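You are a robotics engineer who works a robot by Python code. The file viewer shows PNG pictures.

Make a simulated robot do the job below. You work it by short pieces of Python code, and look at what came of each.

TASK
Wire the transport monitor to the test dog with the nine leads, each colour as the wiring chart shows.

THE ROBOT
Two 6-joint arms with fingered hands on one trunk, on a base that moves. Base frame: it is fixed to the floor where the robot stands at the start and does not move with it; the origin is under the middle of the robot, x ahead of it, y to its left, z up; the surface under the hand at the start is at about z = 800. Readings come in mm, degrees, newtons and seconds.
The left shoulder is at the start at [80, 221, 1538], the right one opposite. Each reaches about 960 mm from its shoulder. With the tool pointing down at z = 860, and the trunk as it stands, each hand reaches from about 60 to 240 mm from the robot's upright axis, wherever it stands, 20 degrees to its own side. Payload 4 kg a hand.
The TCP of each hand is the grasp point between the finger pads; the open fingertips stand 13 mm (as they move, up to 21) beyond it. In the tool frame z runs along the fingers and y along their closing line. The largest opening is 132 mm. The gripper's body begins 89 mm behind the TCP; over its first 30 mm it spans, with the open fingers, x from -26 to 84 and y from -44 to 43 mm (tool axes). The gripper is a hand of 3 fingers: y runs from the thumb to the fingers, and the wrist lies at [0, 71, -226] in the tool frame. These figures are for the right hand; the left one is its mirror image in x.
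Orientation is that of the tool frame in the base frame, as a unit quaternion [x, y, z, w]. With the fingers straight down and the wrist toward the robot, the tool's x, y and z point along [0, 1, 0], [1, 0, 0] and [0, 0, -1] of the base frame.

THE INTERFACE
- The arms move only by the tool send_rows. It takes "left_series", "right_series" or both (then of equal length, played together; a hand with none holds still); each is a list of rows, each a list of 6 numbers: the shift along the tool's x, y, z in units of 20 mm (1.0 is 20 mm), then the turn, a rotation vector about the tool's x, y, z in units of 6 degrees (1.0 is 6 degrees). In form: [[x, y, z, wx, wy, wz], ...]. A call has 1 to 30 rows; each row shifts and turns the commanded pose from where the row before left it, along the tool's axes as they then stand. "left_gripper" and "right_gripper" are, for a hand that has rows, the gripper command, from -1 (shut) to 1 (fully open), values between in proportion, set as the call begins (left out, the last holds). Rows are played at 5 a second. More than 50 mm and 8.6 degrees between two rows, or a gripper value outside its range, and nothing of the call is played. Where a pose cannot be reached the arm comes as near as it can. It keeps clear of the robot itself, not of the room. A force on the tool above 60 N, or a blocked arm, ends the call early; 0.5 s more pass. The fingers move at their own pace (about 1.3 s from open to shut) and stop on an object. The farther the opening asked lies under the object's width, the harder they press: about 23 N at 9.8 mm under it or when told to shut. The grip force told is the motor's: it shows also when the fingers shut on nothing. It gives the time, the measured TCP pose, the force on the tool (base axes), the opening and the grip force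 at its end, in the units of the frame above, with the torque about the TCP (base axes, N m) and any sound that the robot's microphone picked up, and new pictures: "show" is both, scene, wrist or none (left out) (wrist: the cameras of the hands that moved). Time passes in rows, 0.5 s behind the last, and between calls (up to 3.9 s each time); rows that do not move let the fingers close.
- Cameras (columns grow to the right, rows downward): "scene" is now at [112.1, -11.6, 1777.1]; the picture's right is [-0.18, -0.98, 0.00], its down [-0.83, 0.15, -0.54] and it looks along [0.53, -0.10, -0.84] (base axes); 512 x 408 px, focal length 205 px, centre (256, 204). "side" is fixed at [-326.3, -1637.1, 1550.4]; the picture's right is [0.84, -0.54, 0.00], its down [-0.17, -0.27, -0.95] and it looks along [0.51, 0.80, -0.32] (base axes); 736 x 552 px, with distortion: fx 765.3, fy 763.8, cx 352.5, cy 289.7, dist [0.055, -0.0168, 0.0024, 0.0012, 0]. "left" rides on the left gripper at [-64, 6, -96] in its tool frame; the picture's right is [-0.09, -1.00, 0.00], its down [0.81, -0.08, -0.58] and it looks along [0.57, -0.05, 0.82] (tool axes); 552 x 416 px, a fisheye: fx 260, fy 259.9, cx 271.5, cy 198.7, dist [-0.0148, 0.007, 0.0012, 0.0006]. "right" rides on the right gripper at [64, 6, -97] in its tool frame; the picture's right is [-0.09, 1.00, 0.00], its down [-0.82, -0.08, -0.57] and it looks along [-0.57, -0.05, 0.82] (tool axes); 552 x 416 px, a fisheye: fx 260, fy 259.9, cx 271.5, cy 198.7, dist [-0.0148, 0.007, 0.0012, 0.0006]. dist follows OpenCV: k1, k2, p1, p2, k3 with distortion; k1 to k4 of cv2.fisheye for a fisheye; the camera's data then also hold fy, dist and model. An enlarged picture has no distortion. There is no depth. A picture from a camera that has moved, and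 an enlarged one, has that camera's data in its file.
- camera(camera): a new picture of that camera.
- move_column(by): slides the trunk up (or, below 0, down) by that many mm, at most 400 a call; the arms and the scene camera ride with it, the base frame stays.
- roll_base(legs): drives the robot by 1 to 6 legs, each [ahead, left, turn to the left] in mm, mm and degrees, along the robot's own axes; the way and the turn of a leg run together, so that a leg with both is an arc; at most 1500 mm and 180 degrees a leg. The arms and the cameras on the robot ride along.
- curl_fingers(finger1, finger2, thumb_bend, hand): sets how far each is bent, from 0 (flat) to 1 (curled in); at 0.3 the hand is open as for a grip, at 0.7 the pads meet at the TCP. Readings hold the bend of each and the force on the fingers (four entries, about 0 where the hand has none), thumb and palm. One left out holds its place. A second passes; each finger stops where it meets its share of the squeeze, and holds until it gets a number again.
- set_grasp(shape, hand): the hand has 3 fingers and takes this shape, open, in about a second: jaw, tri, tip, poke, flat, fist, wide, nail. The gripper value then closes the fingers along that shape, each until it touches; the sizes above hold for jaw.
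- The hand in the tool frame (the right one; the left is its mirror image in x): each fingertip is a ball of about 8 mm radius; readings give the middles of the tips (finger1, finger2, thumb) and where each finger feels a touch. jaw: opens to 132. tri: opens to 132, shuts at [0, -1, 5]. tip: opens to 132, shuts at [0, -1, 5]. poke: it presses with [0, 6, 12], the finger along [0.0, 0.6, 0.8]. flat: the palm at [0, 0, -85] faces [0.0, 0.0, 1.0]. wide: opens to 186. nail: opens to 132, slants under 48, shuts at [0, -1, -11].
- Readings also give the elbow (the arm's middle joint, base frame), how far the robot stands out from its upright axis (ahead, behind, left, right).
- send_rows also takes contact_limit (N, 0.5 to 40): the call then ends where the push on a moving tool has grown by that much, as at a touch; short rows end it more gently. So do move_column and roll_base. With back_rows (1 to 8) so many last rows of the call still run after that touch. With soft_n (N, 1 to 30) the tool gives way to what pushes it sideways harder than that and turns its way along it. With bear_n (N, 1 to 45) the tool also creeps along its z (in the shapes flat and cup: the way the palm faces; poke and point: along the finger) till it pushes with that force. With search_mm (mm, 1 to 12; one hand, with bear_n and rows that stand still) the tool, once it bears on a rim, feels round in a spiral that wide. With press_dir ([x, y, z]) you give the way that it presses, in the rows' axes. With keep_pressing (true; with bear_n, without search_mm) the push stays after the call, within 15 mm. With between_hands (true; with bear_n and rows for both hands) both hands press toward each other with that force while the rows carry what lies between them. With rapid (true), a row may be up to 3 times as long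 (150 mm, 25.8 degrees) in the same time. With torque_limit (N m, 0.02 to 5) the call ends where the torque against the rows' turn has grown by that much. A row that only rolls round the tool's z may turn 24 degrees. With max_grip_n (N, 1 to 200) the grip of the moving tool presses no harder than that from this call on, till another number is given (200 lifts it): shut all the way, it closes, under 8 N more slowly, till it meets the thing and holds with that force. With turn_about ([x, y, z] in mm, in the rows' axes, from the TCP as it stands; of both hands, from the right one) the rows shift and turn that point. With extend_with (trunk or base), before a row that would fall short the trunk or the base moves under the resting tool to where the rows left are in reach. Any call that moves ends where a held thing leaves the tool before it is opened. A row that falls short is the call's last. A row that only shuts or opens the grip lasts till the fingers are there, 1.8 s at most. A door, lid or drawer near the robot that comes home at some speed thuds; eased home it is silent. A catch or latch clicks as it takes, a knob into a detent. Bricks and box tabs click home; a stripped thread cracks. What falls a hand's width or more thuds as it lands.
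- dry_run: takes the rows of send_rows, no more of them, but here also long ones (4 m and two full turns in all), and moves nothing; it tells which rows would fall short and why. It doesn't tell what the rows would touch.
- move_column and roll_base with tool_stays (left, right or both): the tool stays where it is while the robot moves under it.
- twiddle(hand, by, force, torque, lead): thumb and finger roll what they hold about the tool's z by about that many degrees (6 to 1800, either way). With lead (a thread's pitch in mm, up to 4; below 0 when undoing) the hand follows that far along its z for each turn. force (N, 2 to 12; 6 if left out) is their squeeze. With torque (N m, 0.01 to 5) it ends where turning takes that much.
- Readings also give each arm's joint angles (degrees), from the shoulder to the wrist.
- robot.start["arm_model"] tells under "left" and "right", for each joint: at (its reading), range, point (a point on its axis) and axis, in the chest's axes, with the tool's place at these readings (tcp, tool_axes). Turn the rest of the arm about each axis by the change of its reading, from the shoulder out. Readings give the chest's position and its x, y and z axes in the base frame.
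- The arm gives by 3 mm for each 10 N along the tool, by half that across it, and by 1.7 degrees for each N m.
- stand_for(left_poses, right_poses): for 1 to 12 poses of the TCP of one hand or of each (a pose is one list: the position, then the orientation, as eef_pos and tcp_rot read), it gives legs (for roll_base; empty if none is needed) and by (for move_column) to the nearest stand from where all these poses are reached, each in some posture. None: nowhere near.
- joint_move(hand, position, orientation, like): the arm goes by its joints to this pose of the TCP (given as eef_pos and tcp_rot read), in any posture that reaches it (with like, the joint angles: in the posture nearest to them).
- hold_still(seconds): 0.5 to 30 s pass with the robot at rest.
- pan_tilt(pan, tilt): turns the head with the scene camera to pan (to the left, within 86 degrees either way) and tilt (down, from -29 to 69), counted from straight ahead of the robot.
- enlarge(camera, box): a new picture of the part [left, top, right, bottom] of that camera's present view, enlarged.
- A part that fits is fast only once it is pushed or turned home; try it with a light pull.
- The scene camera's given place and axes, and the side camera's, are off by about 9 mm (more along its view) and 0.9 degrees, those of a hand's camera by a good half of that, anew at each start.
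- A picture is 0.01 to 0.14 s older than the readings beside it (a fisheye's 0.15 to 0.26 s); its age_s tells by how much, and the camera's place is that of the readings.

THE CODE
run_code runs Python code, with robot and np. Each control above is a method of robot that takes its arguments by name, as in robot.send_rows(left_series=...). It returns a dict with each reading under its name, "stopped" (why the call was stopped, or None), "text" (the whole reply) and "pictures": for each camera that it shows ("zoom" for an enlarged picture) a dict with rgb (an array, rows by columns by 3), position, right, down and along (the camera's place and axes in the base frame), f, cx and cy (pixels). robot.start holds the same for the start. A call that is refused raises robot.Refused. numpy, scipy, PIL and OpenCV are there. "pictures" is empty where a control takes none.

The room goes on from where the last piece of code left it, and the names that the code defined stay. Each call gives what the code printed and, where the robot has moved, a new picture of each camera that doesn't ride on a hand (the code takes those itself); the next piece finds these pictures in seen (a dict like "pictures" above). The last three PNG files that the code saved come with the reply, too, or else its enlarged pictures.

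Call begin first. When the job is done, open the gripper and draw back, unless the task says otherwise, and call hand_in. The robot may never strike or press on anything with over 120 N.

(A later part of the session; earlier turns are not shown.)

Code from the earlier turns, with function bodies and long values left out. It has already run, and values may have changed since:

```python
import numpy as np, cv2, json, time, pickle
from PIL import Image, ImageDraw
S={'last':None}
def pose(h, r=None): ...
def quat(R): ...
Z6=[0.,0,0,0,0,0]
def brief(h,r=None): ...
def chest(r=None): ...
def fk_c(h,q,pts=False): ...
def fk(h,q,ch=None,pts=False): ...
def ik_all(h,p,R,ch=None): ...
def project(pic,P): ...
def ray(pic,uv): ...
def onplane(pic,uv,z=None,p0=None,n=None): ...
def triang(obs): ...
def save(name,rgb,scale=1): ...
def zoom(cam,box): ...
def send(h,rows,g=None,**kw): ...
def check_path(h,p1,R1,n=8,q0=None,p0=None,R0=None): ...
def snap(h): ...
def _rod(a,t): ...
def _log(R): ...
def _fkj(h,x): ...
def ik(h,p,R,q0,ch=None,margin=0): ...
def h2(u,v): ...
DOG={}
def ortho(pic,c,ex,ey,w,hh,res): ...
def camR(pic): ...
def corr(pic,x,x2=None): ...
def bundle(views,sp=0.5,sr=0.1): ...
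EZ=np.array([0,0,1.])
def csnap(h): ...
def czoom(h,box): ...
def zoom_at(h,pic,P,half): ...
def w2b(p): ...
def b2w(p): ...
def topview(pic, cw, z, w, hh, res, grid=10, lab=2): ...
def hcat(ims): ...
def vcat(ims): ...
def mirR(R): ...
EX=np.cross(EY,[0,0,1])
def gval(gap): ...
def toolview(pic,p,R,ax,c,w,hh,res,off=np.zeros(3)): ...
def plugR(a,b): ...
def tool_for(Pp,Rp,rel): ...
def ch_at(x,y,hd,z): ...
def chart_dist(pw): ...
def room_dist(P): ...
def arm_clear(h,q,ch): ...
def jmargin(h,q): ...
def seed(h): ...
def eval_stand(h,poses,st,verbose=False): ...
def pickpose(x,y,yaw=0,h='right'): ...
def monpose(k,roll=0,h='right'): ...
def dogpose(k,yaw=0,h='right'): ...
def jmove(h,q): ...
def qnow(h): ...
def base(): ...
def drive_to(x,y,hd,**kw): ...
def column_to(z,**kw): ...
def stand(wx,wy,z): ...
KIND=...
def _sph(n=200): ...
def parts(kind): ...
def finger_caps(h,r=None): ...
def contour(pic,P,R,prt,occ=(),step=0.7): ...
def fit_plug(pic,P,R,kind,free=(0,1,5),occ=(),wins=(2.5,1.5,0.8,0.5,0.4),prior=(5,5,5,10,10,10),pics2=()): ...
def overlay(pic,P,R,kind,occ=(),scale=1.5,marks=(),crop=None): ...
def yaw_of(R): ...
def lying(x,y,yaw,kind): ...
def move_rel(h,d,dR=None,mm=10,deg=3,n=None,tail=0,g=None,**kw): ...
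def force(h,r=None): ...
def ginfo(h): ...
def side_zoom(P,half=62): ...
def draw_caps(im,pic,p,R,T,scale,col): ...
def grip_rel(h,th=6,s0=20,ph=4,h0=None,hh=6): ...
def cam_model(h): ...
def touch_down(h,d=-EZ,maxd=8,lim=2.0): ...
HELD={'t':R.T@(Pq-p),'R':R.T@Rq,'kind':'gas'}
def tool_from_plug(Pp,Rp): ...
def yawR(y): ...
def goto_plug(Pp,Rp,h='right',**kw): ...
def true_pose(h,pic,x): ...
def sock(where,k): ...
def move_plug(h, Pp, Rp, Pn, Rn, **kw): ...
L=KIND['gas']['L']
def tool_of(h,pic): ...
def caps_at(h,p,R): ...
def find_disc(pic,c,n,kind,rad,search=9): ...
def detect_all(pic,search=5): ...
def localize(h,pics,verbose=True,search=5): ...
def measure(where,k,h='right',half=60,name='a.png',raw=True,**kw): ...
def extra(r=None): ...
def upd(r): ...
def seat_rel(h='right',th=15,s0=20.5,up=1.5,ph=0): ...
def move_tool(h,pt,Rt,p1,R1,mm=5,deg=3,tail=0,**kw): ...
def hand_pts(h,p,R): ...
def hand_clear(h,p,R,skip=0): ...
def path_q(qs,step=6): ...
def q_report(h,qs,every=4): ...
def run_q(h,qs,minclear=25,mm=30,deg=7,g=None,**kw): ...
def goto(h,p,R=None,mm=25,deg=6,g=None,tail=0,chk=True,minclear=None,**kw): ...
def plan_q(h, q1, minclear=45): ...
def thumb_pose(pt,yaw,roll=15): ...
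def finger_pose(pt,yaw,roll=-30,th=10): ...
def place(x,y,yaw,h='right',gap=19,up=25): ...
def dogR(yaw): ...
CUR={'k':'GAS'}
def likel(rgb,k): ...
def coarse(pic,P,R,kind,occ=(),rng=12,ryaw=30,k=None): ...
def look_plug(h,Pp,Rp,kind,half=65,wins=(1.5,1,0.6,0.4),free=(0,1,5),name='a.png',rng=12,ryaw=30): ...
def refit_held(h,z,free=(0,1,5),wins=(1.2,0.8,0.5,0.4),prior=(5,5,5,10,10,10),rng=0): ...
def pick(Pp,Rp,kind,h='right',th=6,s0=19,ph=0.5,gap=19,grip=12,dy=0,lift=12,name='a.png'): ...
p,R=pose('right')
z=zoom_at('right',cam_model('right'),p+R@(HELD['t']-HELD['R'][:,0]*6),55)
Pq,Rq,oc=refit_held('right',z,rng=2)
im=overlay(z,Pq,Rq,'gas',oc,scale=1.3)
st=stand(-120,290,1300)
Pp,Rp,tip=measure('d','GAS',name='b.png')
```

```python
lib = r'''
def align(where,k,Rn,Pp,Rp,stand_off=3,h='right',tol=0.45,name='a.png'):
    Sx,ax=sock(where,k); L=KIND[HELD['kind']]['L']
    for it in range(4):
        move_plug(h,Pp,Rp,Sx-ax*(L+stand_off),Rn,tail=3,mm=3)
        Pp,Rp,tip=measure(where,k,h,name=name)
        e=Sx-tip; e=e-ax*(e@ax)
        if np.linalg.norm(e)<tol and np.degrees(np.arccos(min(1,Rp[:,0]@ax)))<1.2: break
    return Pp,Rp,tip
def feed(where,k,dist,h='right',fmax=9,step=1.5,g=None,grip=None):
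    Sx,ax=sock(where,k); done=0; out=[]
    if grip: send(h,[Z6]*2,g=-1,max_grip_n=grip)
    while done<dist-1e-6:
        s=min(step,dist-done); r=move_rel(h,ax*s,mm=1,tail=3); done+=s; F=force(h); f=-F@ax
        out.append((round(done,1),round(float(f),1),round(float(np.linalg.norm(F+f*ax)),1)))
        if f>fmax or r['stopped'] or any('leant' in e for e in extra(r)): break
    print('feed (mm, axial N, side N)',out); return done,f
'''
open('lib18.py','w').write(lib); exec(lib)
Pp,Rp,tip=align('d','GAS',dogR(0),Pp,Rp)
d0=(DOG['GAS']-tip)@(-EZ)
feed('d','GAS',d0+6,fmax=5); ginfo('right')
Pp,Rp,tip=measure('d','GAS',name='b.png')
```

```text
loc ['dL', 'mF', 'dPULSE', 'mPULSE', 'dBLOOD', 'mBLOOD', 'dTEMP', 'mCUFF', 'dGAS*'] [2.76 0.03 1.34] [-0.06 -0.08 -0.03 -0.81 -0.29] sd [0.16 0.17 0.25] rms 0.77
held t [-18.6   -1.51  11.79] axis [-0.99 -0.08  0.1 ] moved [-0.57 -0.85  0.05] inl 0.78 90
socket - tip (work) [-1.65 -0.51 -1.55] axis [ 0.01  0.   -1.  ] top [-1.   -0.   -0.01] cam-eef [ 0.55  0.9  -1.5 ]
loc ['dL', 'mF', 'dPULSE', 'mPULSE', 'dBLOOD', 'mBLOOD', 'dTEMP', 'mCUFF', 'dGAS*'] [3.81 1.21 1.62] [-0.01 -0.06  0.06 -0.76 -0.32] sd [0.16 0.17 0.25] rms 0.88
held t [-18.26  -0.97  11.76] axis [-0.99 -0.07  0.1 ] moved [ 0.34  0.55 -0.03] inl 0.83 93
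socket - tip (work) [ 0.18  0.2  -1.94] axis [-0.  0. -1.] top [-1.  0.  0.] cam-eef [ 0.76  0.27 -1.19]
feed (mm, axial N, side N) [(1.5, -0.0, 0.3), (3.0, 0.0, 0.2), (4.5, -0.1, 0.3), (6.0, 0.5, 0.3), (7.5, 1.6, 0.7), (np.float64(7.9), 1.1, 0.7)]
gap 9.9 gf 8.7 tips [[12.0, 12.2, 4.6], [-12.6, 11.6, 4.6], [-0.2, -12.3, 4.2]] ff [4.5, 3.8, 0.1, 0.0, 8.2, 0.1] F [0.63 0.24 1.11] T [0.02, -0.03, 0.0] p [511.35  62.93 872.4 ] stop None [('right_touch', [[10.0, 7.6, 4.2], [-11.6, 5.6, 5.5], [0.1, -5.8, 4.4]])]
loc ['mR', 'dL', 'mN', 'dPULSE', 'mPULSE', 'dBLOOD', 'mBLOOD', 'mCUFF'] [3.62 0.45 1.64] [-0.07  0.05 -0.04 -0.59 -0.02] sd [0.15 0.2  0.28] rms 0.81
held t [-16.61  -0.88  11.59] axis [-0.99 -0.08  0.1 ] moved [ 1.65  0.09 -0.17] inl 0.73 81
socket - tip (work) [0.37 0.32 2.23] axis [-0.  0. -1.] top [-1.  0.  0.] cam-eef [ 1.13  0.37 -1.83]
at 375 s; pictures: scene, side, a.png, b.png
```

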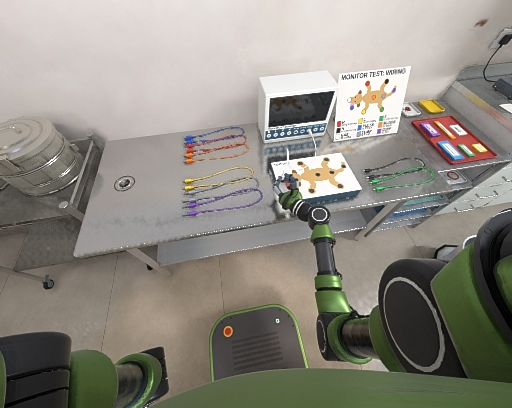

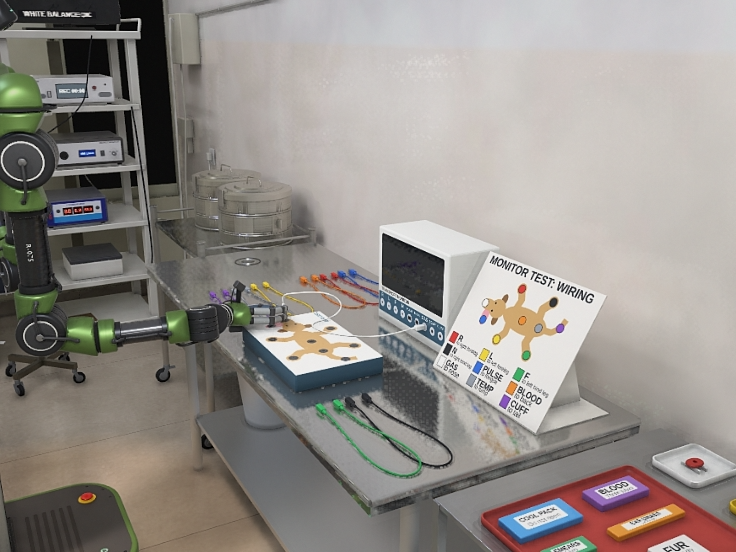

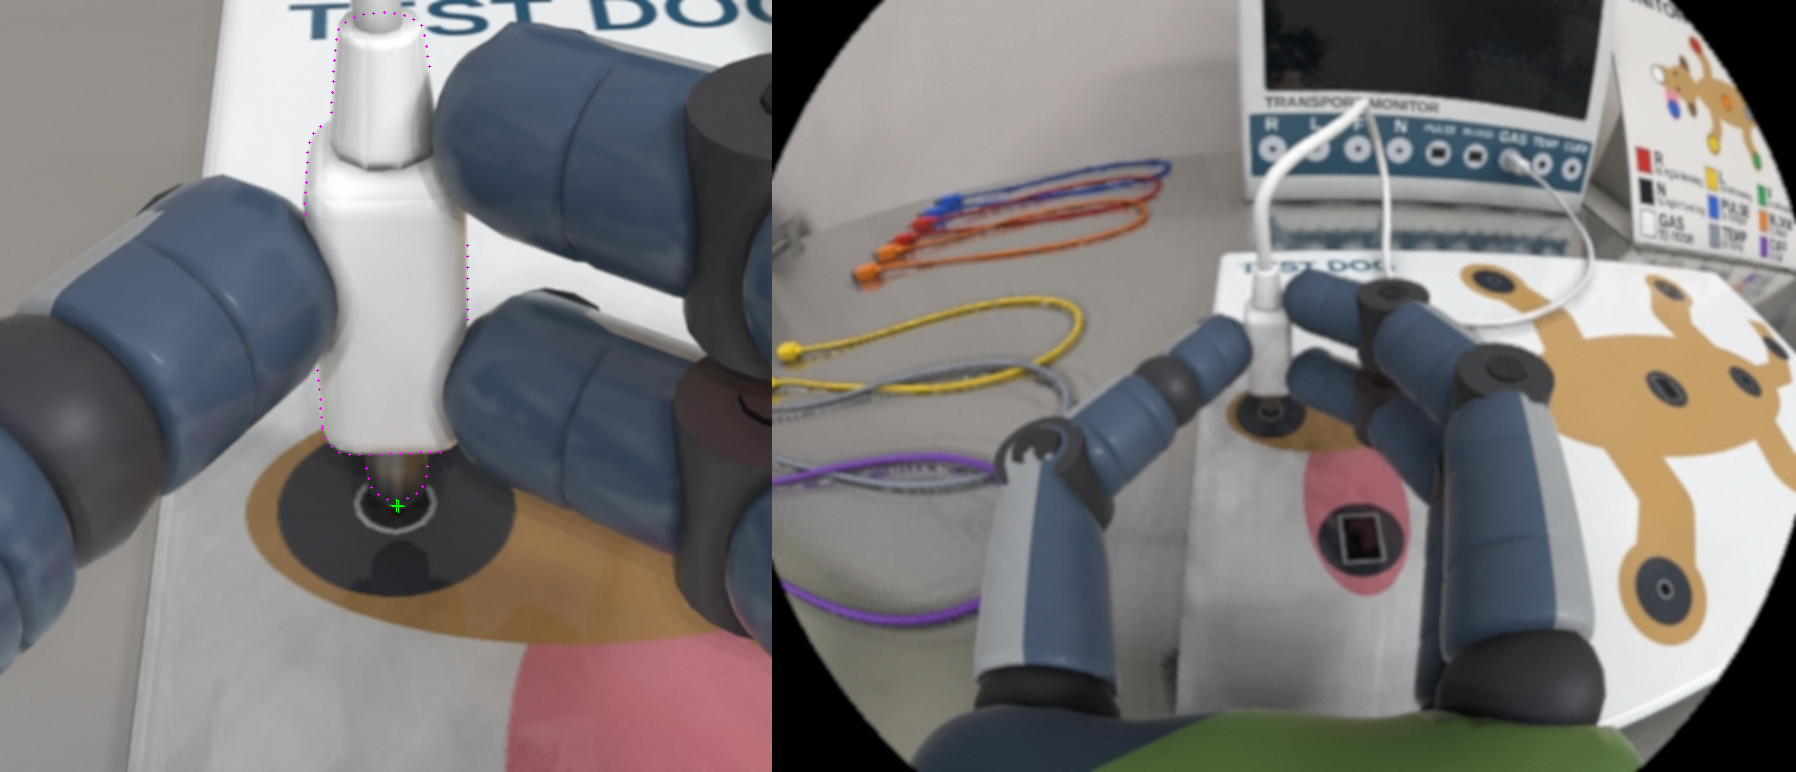

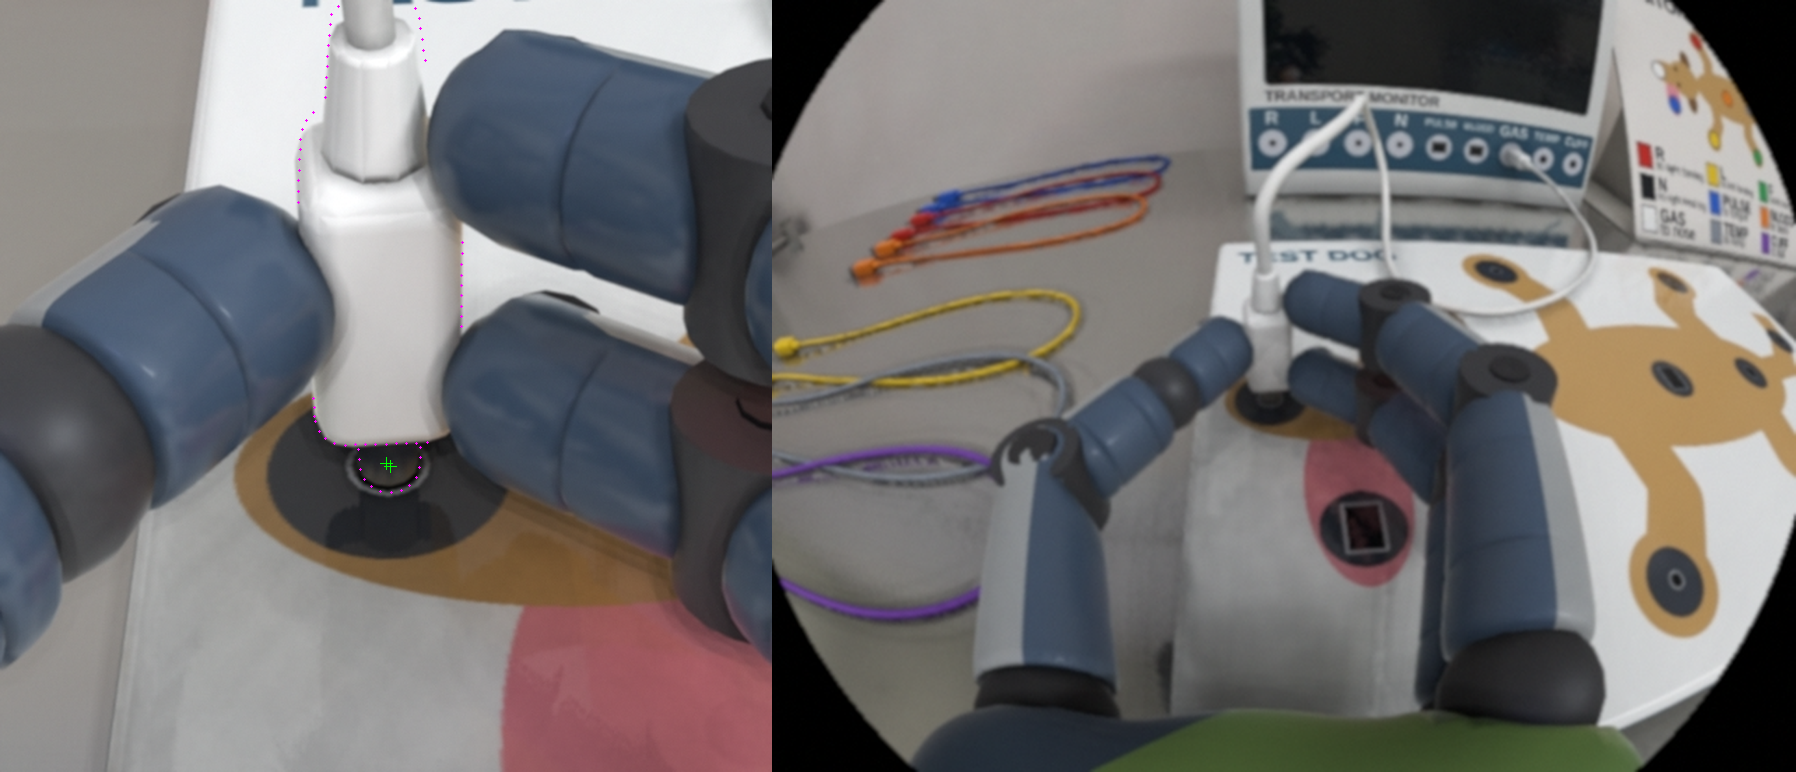

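```python
z=S['z']; pt,Rt=tool_of('right',z)
P2,R2,o=fit_plug(z,Pp,Rp,'gas',free=(0,1,2,4,5),occ=caps_at('right',pt,Rt),wins=(2,1.2,0.8,0.5,0.4),prior=(3,3,1.5,10,8,8)); print(o,b2w(R2[:,0]),b2w(P2+R2[:,0]*L-DOG['GAS']))
hcat([overlay(z,P2,R2,'gas',caps_at('right',pt,Rt),scale=1),side_zoom(DOG['GAS'],20)['rgb']]).save('a.png')
r=send('right',[Z6]*4,g=-1,max_grip_n=20); ginfo('right')
feed('d','GAS',4.5,fmax=8); ginfo('right')
Pp,Rp,tip=measure('d','GAS',name='b.png')
```

```text
{'x': array([ 1.38,  0.1 , -1.54,  0.  ,  2.55,  0.43]), 'inl': 0.8045977011494253, 'n': 87} [ 0.04 -0.   -1.  ] [ 1.59 -0.49 -3.6 ]
gap 9.8 gf 14.0 tips [[12.0, 12.2, 4.6], [-12.6, 11.6, 4.6], [-0.2, -12.3, 4.2]] ff [6.4, 6.0, 0.1, 0.0, 12.0, 0.1] F [0.61 0.17 1.17] T [0.01, -0.02, -0.02] p [511.45  62.94 872.4 ] stop None [('right_touch', [[8.5, 6.7, 5.0], [-11.3, 5.5, 5.1], [0.0, -6.2, 4.2]])]
feed (mm, axial N, side N) [(1.5, 2.5, 0.5), (3.0, 4.2, 0.8), (4.5, 3.9, 0.3)]
gap 9.3 gf 19.9 tips [[12.0, 12.2, 4.6], [-12.6, 11.6, 4.6], [-0.5, -11.0, 2.9]] ff [10.5, 8.2, 0.0, 0.0, 18.4, 0.1] F [0.12 0.25 3.91] T [0.0, -0.06, 0.04] p [510.42  63.25 867.9 ] stop None [('right_touch', [[9.9, 7.3, 4.8], [-11.0, 6.8, 5.6], [0.5, -4.3, 4.0]])]
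loc ['mR', 'dL', 'mN', 'dPULSE', 'mPULSE', 'dBLOOD', 'mBLOOD', 'mCUFF'] [3.22 0.18 2.62] [-0.07 -0.02 -0.03 -0.43  0.24] sd [0.14 0.2  0.27] rms 0.81
held t [-16.14  -0.49  11.54] axis [-0.99 -0.08  0.1 ] moved [ 0.47  0.38 -0.05] inl 0.48 83
socket - tip (work) [0.99 0.41 4.3 ] axis [-0.    0.01 -1.  ] top [-1.  0.  0.] cam-eef [1.41 0.29 0.08]
at 379 s; pictures: scene, side, a.png, b.png
```

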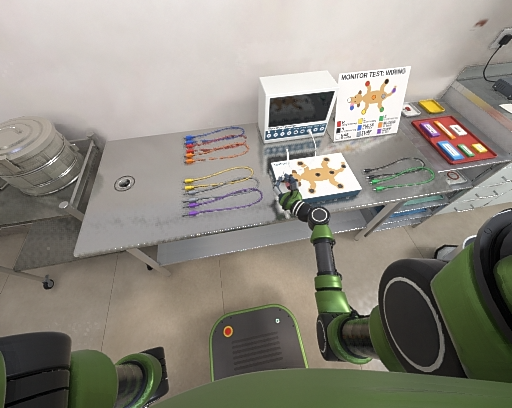

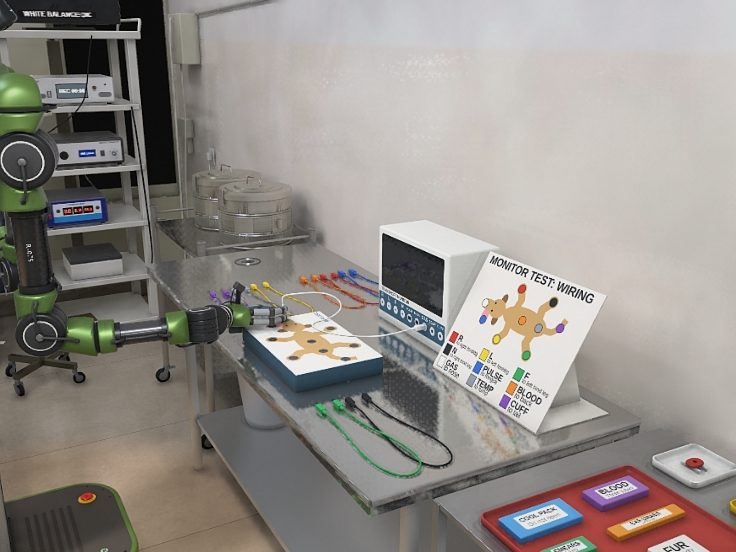

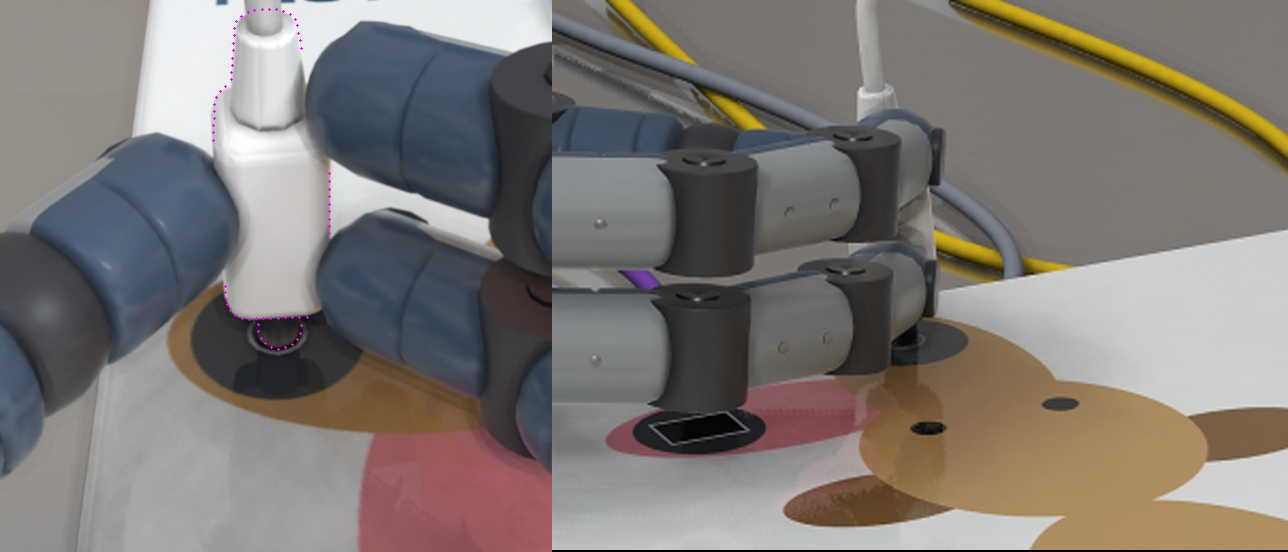

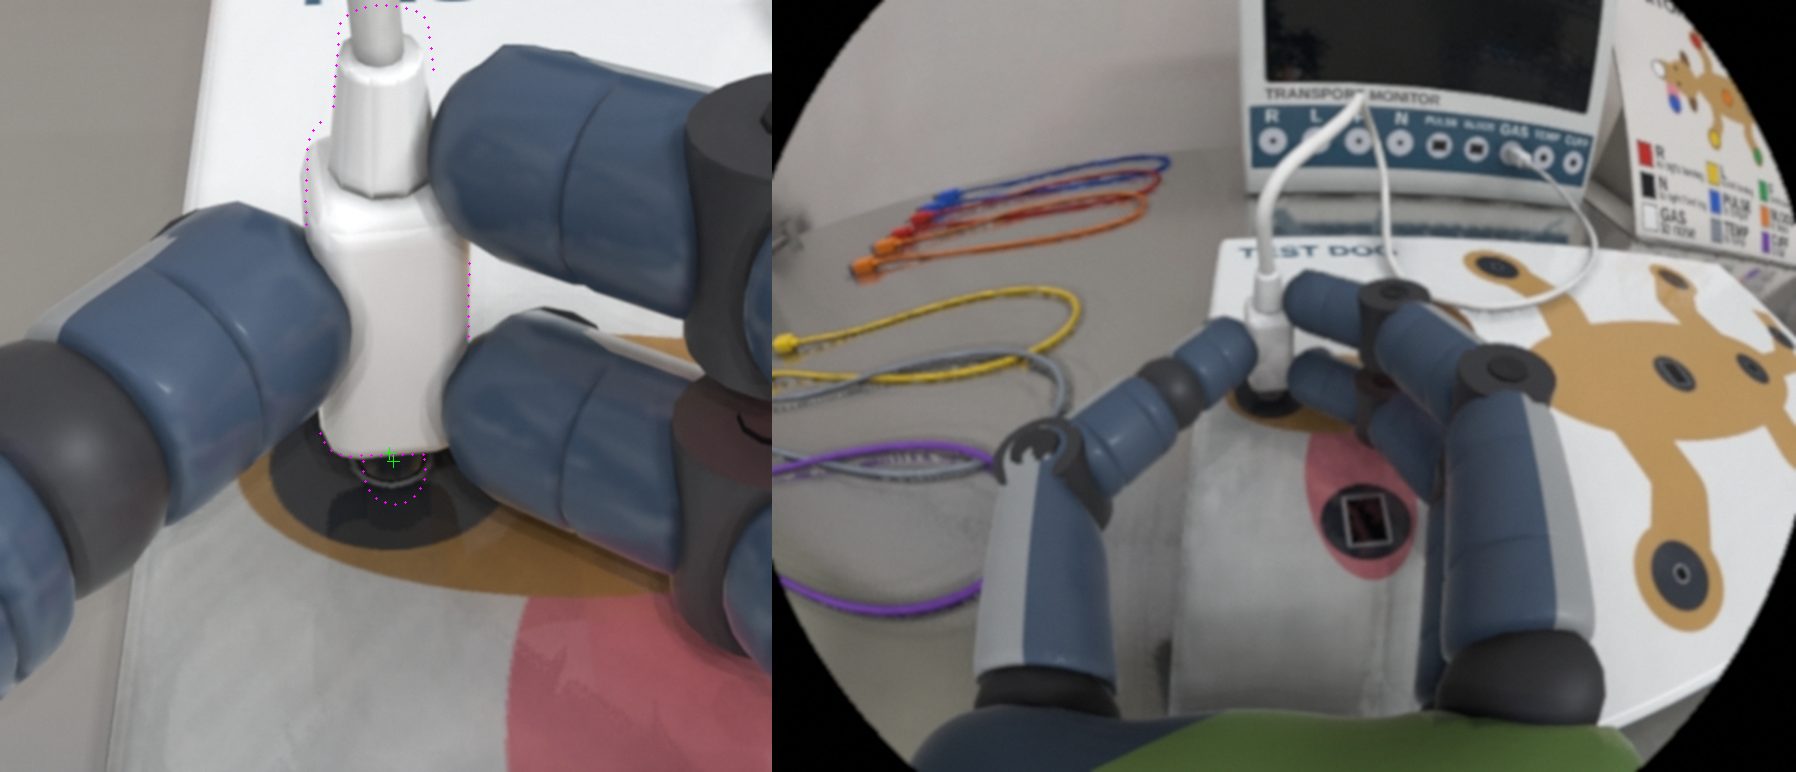

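```python
r=move_rel('right',EX*0.7)
feed('d','GAS',4.5,fmax=9); ginfo('right')
Pp,Rp,tip=measure('d','GAS',name='b.png',free=(0,1,4,5))
```

```text
feed (mm, axial N, side N) [(1.5, 7.4, 1.2), (3.0, 9.0, 2.0), (4.5, 10.1, 1.8)]
gap 8.9 gf 19.6 tips [[12.0, 12.2, 4.6], [-12.6, 11.6, 4.6], [-0.1, -11.0, 3.9]] ff [10.8, 10.1, 0.0, 0.0, 18.8, 0.1] F [-1.55 -0.88 10.06] T [-0.04, -0.04, -0.01] p [511.83  63.18 867.1 ] stop None [('right_touch', [[9.4, 8.0, 4.4], [-11.1, 6.8, 4.6], [-0.3, -5.0, 4.3]])]
loc ['mR', 'dL', 'mN', 'mPULSE', 'dBLOOD', 'mBLOOD', 'dTEMP', 'mCUFF'] [2.52 0.27 1.56] [-0.07 -0.01 -0.01 -0.24  0.13] sd [0.2  0.45 0.46] rms 0.6
held t [-15.77  -0.42  11.5 ] axis [-0.98 -0.07  0.2 ] moved [ 0.37  0.07 -0.04] inl 0.74 80
socket - tip (work) [-1.12  0.85  6.07] axis [ 0.1 -0.  -1. ] top [-1.    0.01 -0.1 ] cam-eef [ 1.07  0.09 -1.36]
at 382 s; pictures: scene, side, b.png
```

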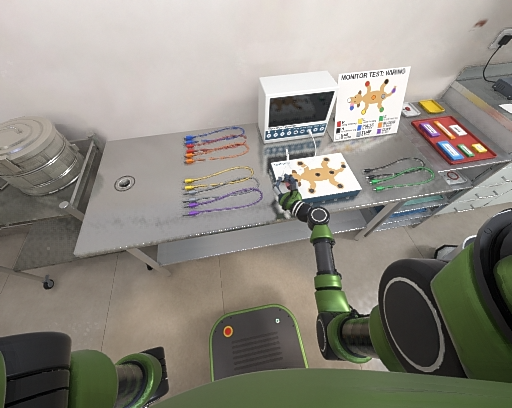

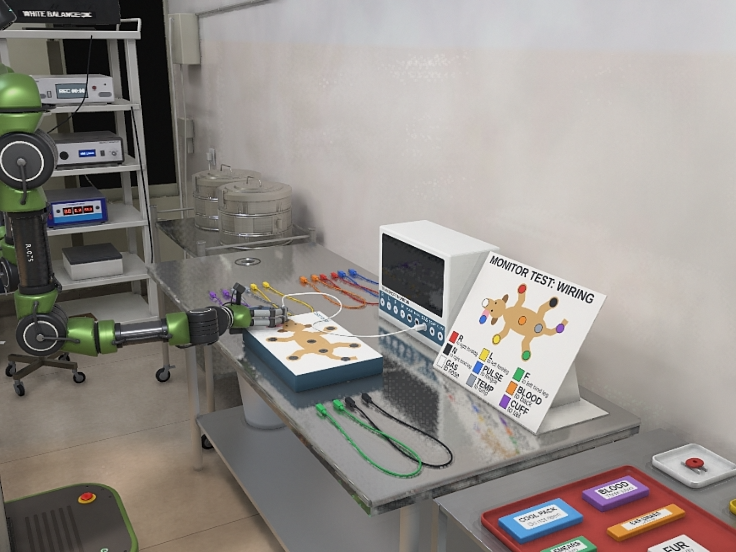

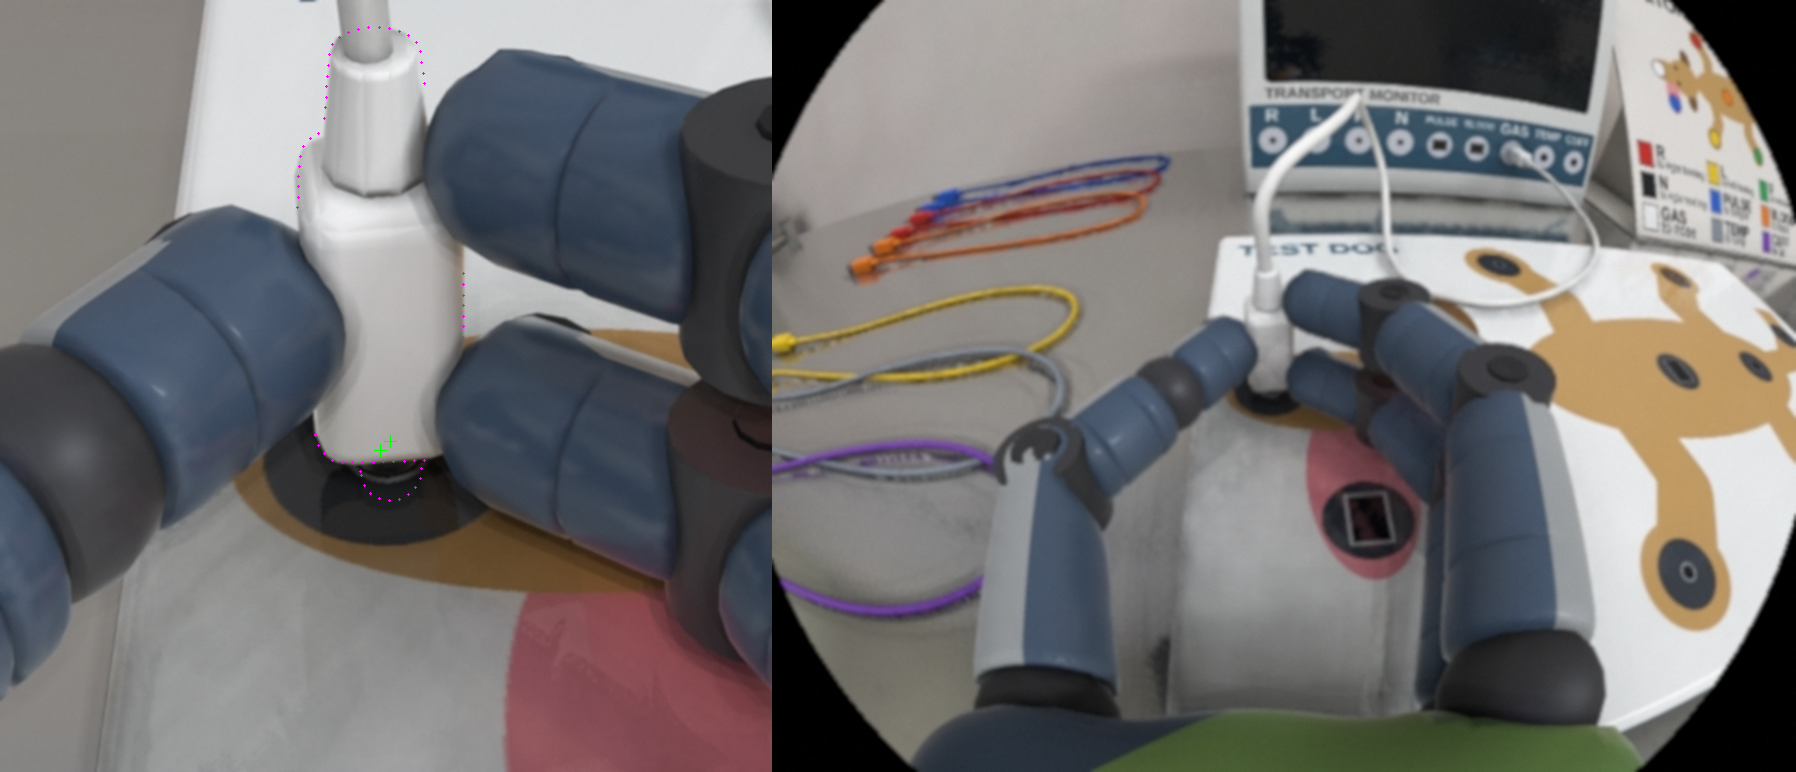

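```python
lib = r'''
def relieve(h,ax):
    for i in range(5):
        f=-force(h)@ax
        if abs(f)<2.5: break
        move_rel(h,-ax*np.clip(f*0.35,-2,4),mm=2,tail=3)
def release(where,k,Rn,h='right',back=28,gap=None,kind=None):
    Sx,ax=sock(where,k); kind=kind or HELD['kind']
    send(h,[Z6]*3); relieve(h,ax)
    send(h,[Z6]*4,g=gval(gap or KIND[kind]['w']+6)); 
    move_rel(h,-ax*2,mm=2); move_rel(h,Rn[:,2]*back-ax*6,mm=6,tail=3)
def look_in(where,k,Rn,kind,out,h='right',name='a.png',tilt=True):
    # the plug as it stands in its socket; out = how far its face stands off
    Sx,ax=sock(where,k); pic=csnap(h); z=zoom_at(h,pic,Sx-ax*(out+12),52); x=localize(h,[pic,z]); z=corr(z,np.zeros(6),x)
    pt,Rt=tool_of(h,z); oc=caps_at(h,pt,Rt); lk=likel(z['rgb'],CUR['k']); best=(-9,out)
    for o_ in np.arange(max(-1,out-6),out+6.1,0.5):
        c,sc=contour(z,Sx-ax*o_,Rn,parts(kind),oc,1.0); c=[a for a in c if a[0]!=1]
        U=np.array([a[2] for a in c]);N=np.array([a[3] for a in c]); smp=lambda t: cv2.remap(lk,(U[:,:1]+N[:,:1]*t*sc).astype(np.float32),(U[:,1:]+N[:,1:]*t*sc).astype(np.float32),cv2.INTER_LINEAR)
        s=float(np.mean(smp(-0.8)-smp(0.8)))
        if s>best[0]: best=(s,o_)
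    P,R,o=fit_plug(z,Sx-ax*best[1],Rn,kind,free=(0,1,3,4,5) if tilt else (0,1,3,5),occ=oc,wins=(1.5,1,0.5,0.4),prior=(3,0.5,1,8,3,5))
    outm=float((Sx-P)@ax); print('stands off',round(outm,2),'side',round(o['x'][1],2),'roll/pitch/yaw',o['x'][3:],'inl',round(o['inl'],2))
    S['z']=z; S['im']=overlay(z,P,R,kind,oc,scale=1.3); S['pic']=pic
    if name: hcat([S['im'],Image.fromarray(pic['rgb']).resize((951,717),Image.LANCZOS)]).save(name)
    return P,R,outm
def seat(where,k,Rn,kind,P,R,h='right',th=16,s0=20.5,up=1.5,fmax=13,ph=0):
    Sx,ax=sock(where,k); rel=seat_rel(h,th,s0,up,ph); out=(Sx-P)@ax
    Rg=plugR(ax,R[:,2]); Pg=P-R[:,0]*16+ax*16          # straight, through the body's middle
    P1,R1=tool_for(Pg,Rg,rel); pt,Rt=tool_of(h,S['z'])
    move_tool(h,pt,Rt,P1+Rg[:,2]*17-ax*2,R1,tail=3)
    z=zoom_at(h,cam_model(h),P-R[:,0]*12,55); pt,Rt=tool_of(h,z); pic=csnap(h); x=localize(h,[pic,z]); z=corr(z,np.zeros(6),x); pt,Rt=tool_of(h,z)
    r=move_tool(h,pt,Rt,P1,R1,mm=2,contact_limit=3); st_=r['stopped']; send(h,[Z6]*3); ginfo(h)
    if st_ and np.linalg.norm(pose(h)[0]-P1)>5: raise Exception('blocked on the way to the grip')
    send(h,[Z6]*6,g=-1,max_grip_n=20); ginfo(h)
    feed(where,k,out+9,h,fmax=fmax,step=1.5); ginfo(h)
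    z=zoom_at(h,cam_model(h),Sx-ax*12,55); S['seatim']=z['rgb']
def tug(where,k,h='right'):
    Sx,ax=sock(where,k); relieve(h,ax); fs=[]
    for i in range(6):
        move_rel(h,-ax*0.9,tail=3); fs.append(round(float(force(h)@ax),1))
        if fs[-1]>2.2: break
    print('pull',fs); feed(where,k,7,h,fmax=8,step=2)
'''
open('lib19.py','w').write(lib); exec(lib)
Rn=dogR(0)
release('d','GAS',Rn)
P,R,out=look_in('d','GAS',Rn,'gas',3.5)
```

```text
loc ['mR', 'dL', 'mN', 'mPULSE', 'dBLOOD', 'dTEMP', 'mCUFF', 'dGAS*'] [2.57 0.93 2.56] [-0.02 -0.02  0.   -0.49 -0.19] sd [0.18 0.26 0.3 ] rms 0.72
stands off 4.49 side -0.06 roll/pitch/yaw [-1.17  1.08  0.48] inl 0.79
at 390 s; pictures: scene, side, a.png
```

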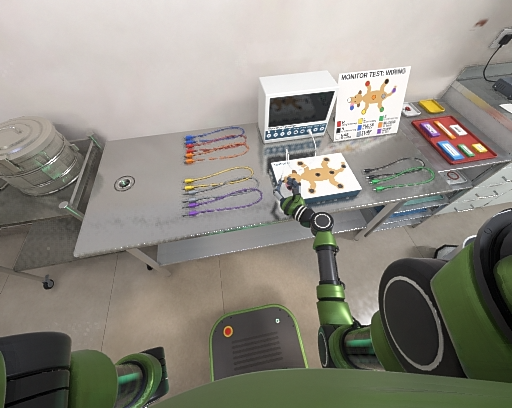

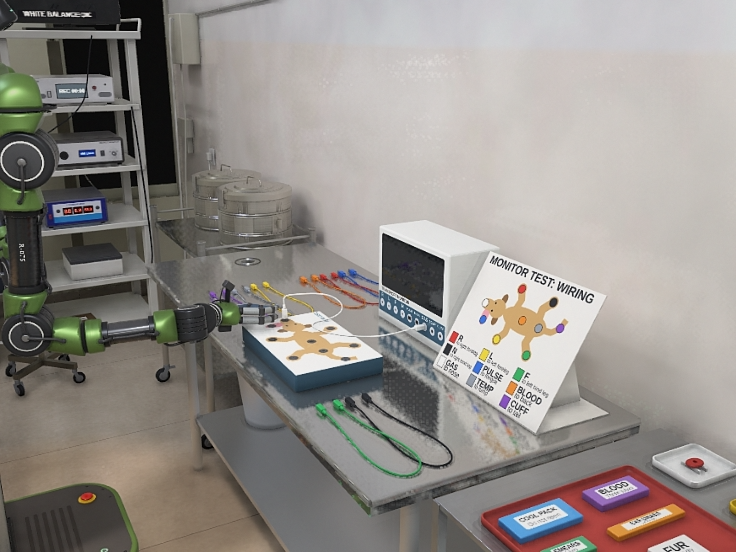

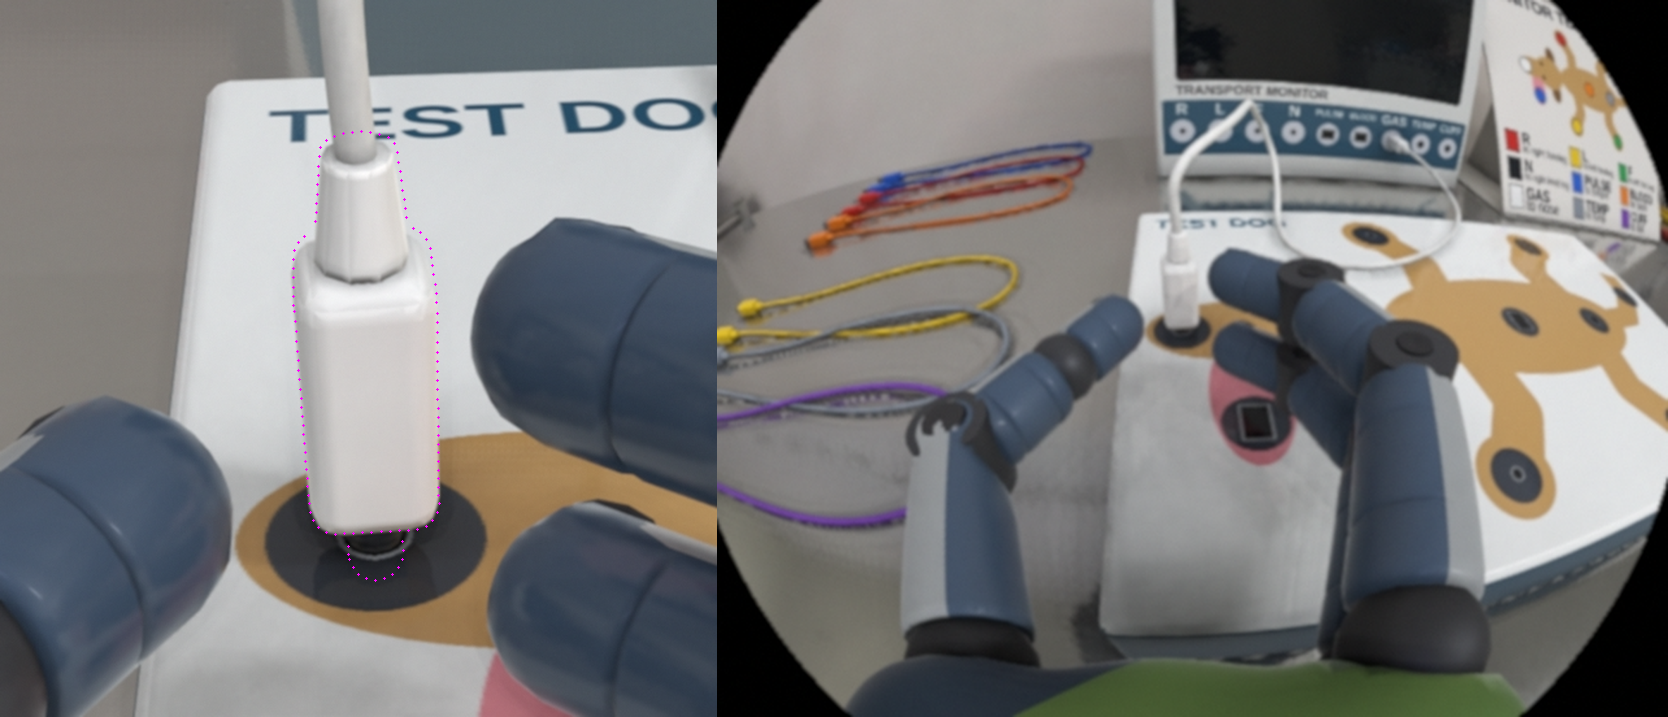

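```python
seat('d','GAS',Rn,'gas',P,R)
save('b.png',S['seatim'],1.3)
```

```text
loc ['dR', 'mR', 'dL', 'mN', 'dPULSE', 'mPULSE', 'dBLOOD', 'mBLOOD', 'dTEMP', 'mCUFF', 'dGAS*'] [2.93 0.75 1.46] [ 0.05 -0.01  0.04 -0.79 -0.49] sd [0.14 0.18 0.25] rms 0.71
gap 18.6 gf 0.2 tips [[11.0, 17.3, 5.0], [-12.7, 16.9, 5.6], [-0.1, -18.6, 4.5]] ff [0.0, 0.0, 0.0, 0.1, 0.1, 0.0] F [-0.45 -0.01  0.02] T [0.02, 0.0, 0.01] p [516.38  62.77 872.7 ] stop None []
gap 7.6 gf 18.5 tips [[11.5, 11.7, 5.0], [-12.3, 13.0, 5.0], [0.0, -11.0, 3.2]] ff [7.5, 8.1, 0.0, 0.0, 16.1, 0.0] F [-0.04  0.29 -0.03] T [-0.01, -0.02, -0.02] p [516.38  62.77 872.7 ] stop None [('right_touch', [[9.9, 5.9, 4.0], [-11.1, 7.7, 5.3], [0.2, -5.3, 3.9]])]
NOTE ['heard: snap']
feed (mm, axial N, side N) [(1.5, 3.3, 0.9), (3.0, 5.2, 1.0), (4.5, 8.4, 0.9), (6.0, 8.9, 1.1), (7.5, 8.9, 1.0), (9.0, 8.6, 1.1), (10.5, 10.4, 1.4), (12.0, 13.6, 0.9)]
gap 8.2 gf 19.6 tips [[11.5, 11.7, 5.0], [-12.3, 13.0, 5.0], [0.1, -10.6, 3.8]] ff [11.5, 10.1, 0.0, 0.0, 21.4, 0.1] F [ 0.22  0.84 13.61] T [-0.05, -0.04, 0.01] p [515.43  63.29 868.3 ] stop None [('right_touch', [[11.0, 6.4, 3.9], [-10.8, 8.4, 3.8], [-1.0, -4.6, 3.6]])]
at 406 s; pictures: scene, side, b.png
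```

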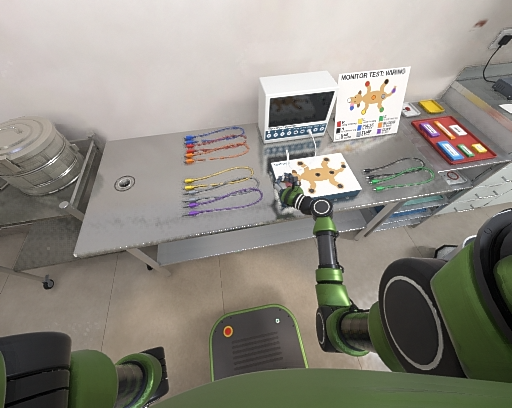

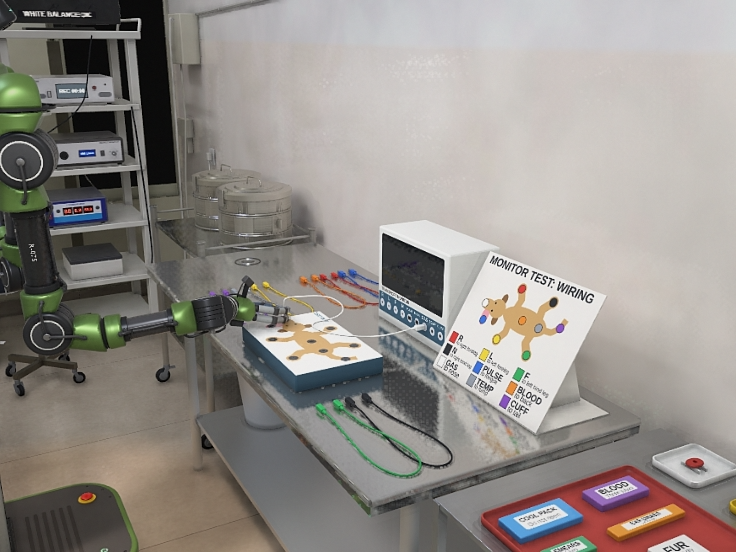

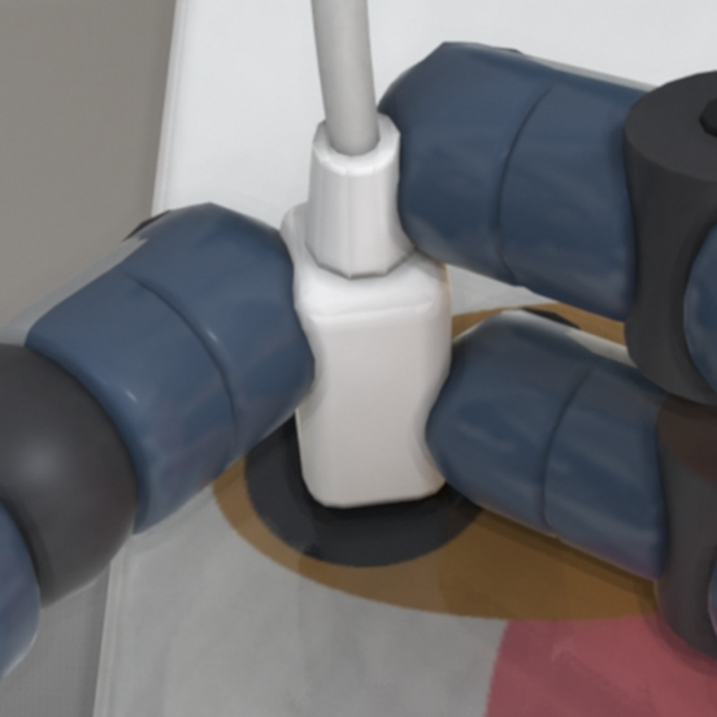

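```python
tug('d','GAS')
release('d','GAS',Rn)
P,R,out=look_in('d','GAS',Rn,'gas',0)
r=move_rel('right',-EX*40+EZ*70,mm=12,tail=1)
save('b.png',side_zoom(DOG['GAS'],20)['rgb'])
```

```text
pull [0.2, 2.9]
feed (mm, axial N, side N) [(2, 0.1, 1.7), (4, 2.8, 1.4), (6, 7.9, 1.2), (7, 9.8, 1.5)]
loc ['dR', 'mR', 'dL', 'mL', 'mN', 'mPULSE', 'dBLOOD', 'mBLOOD', 'dTEMP', 'mCUFF', 'dGAS*'] [2.59 0.45 1.75] [ 0.03  0.01 -0.06 -0.85 -0.39] sd [0.15 0.24 0.29] rms 0.64
stands off 2.11 side 0.16 roll/pitch/yaw [-5.53  6.07 -2.68] inl 0.87
at 425 s; pictures: scene, side, a.png, b.png
```

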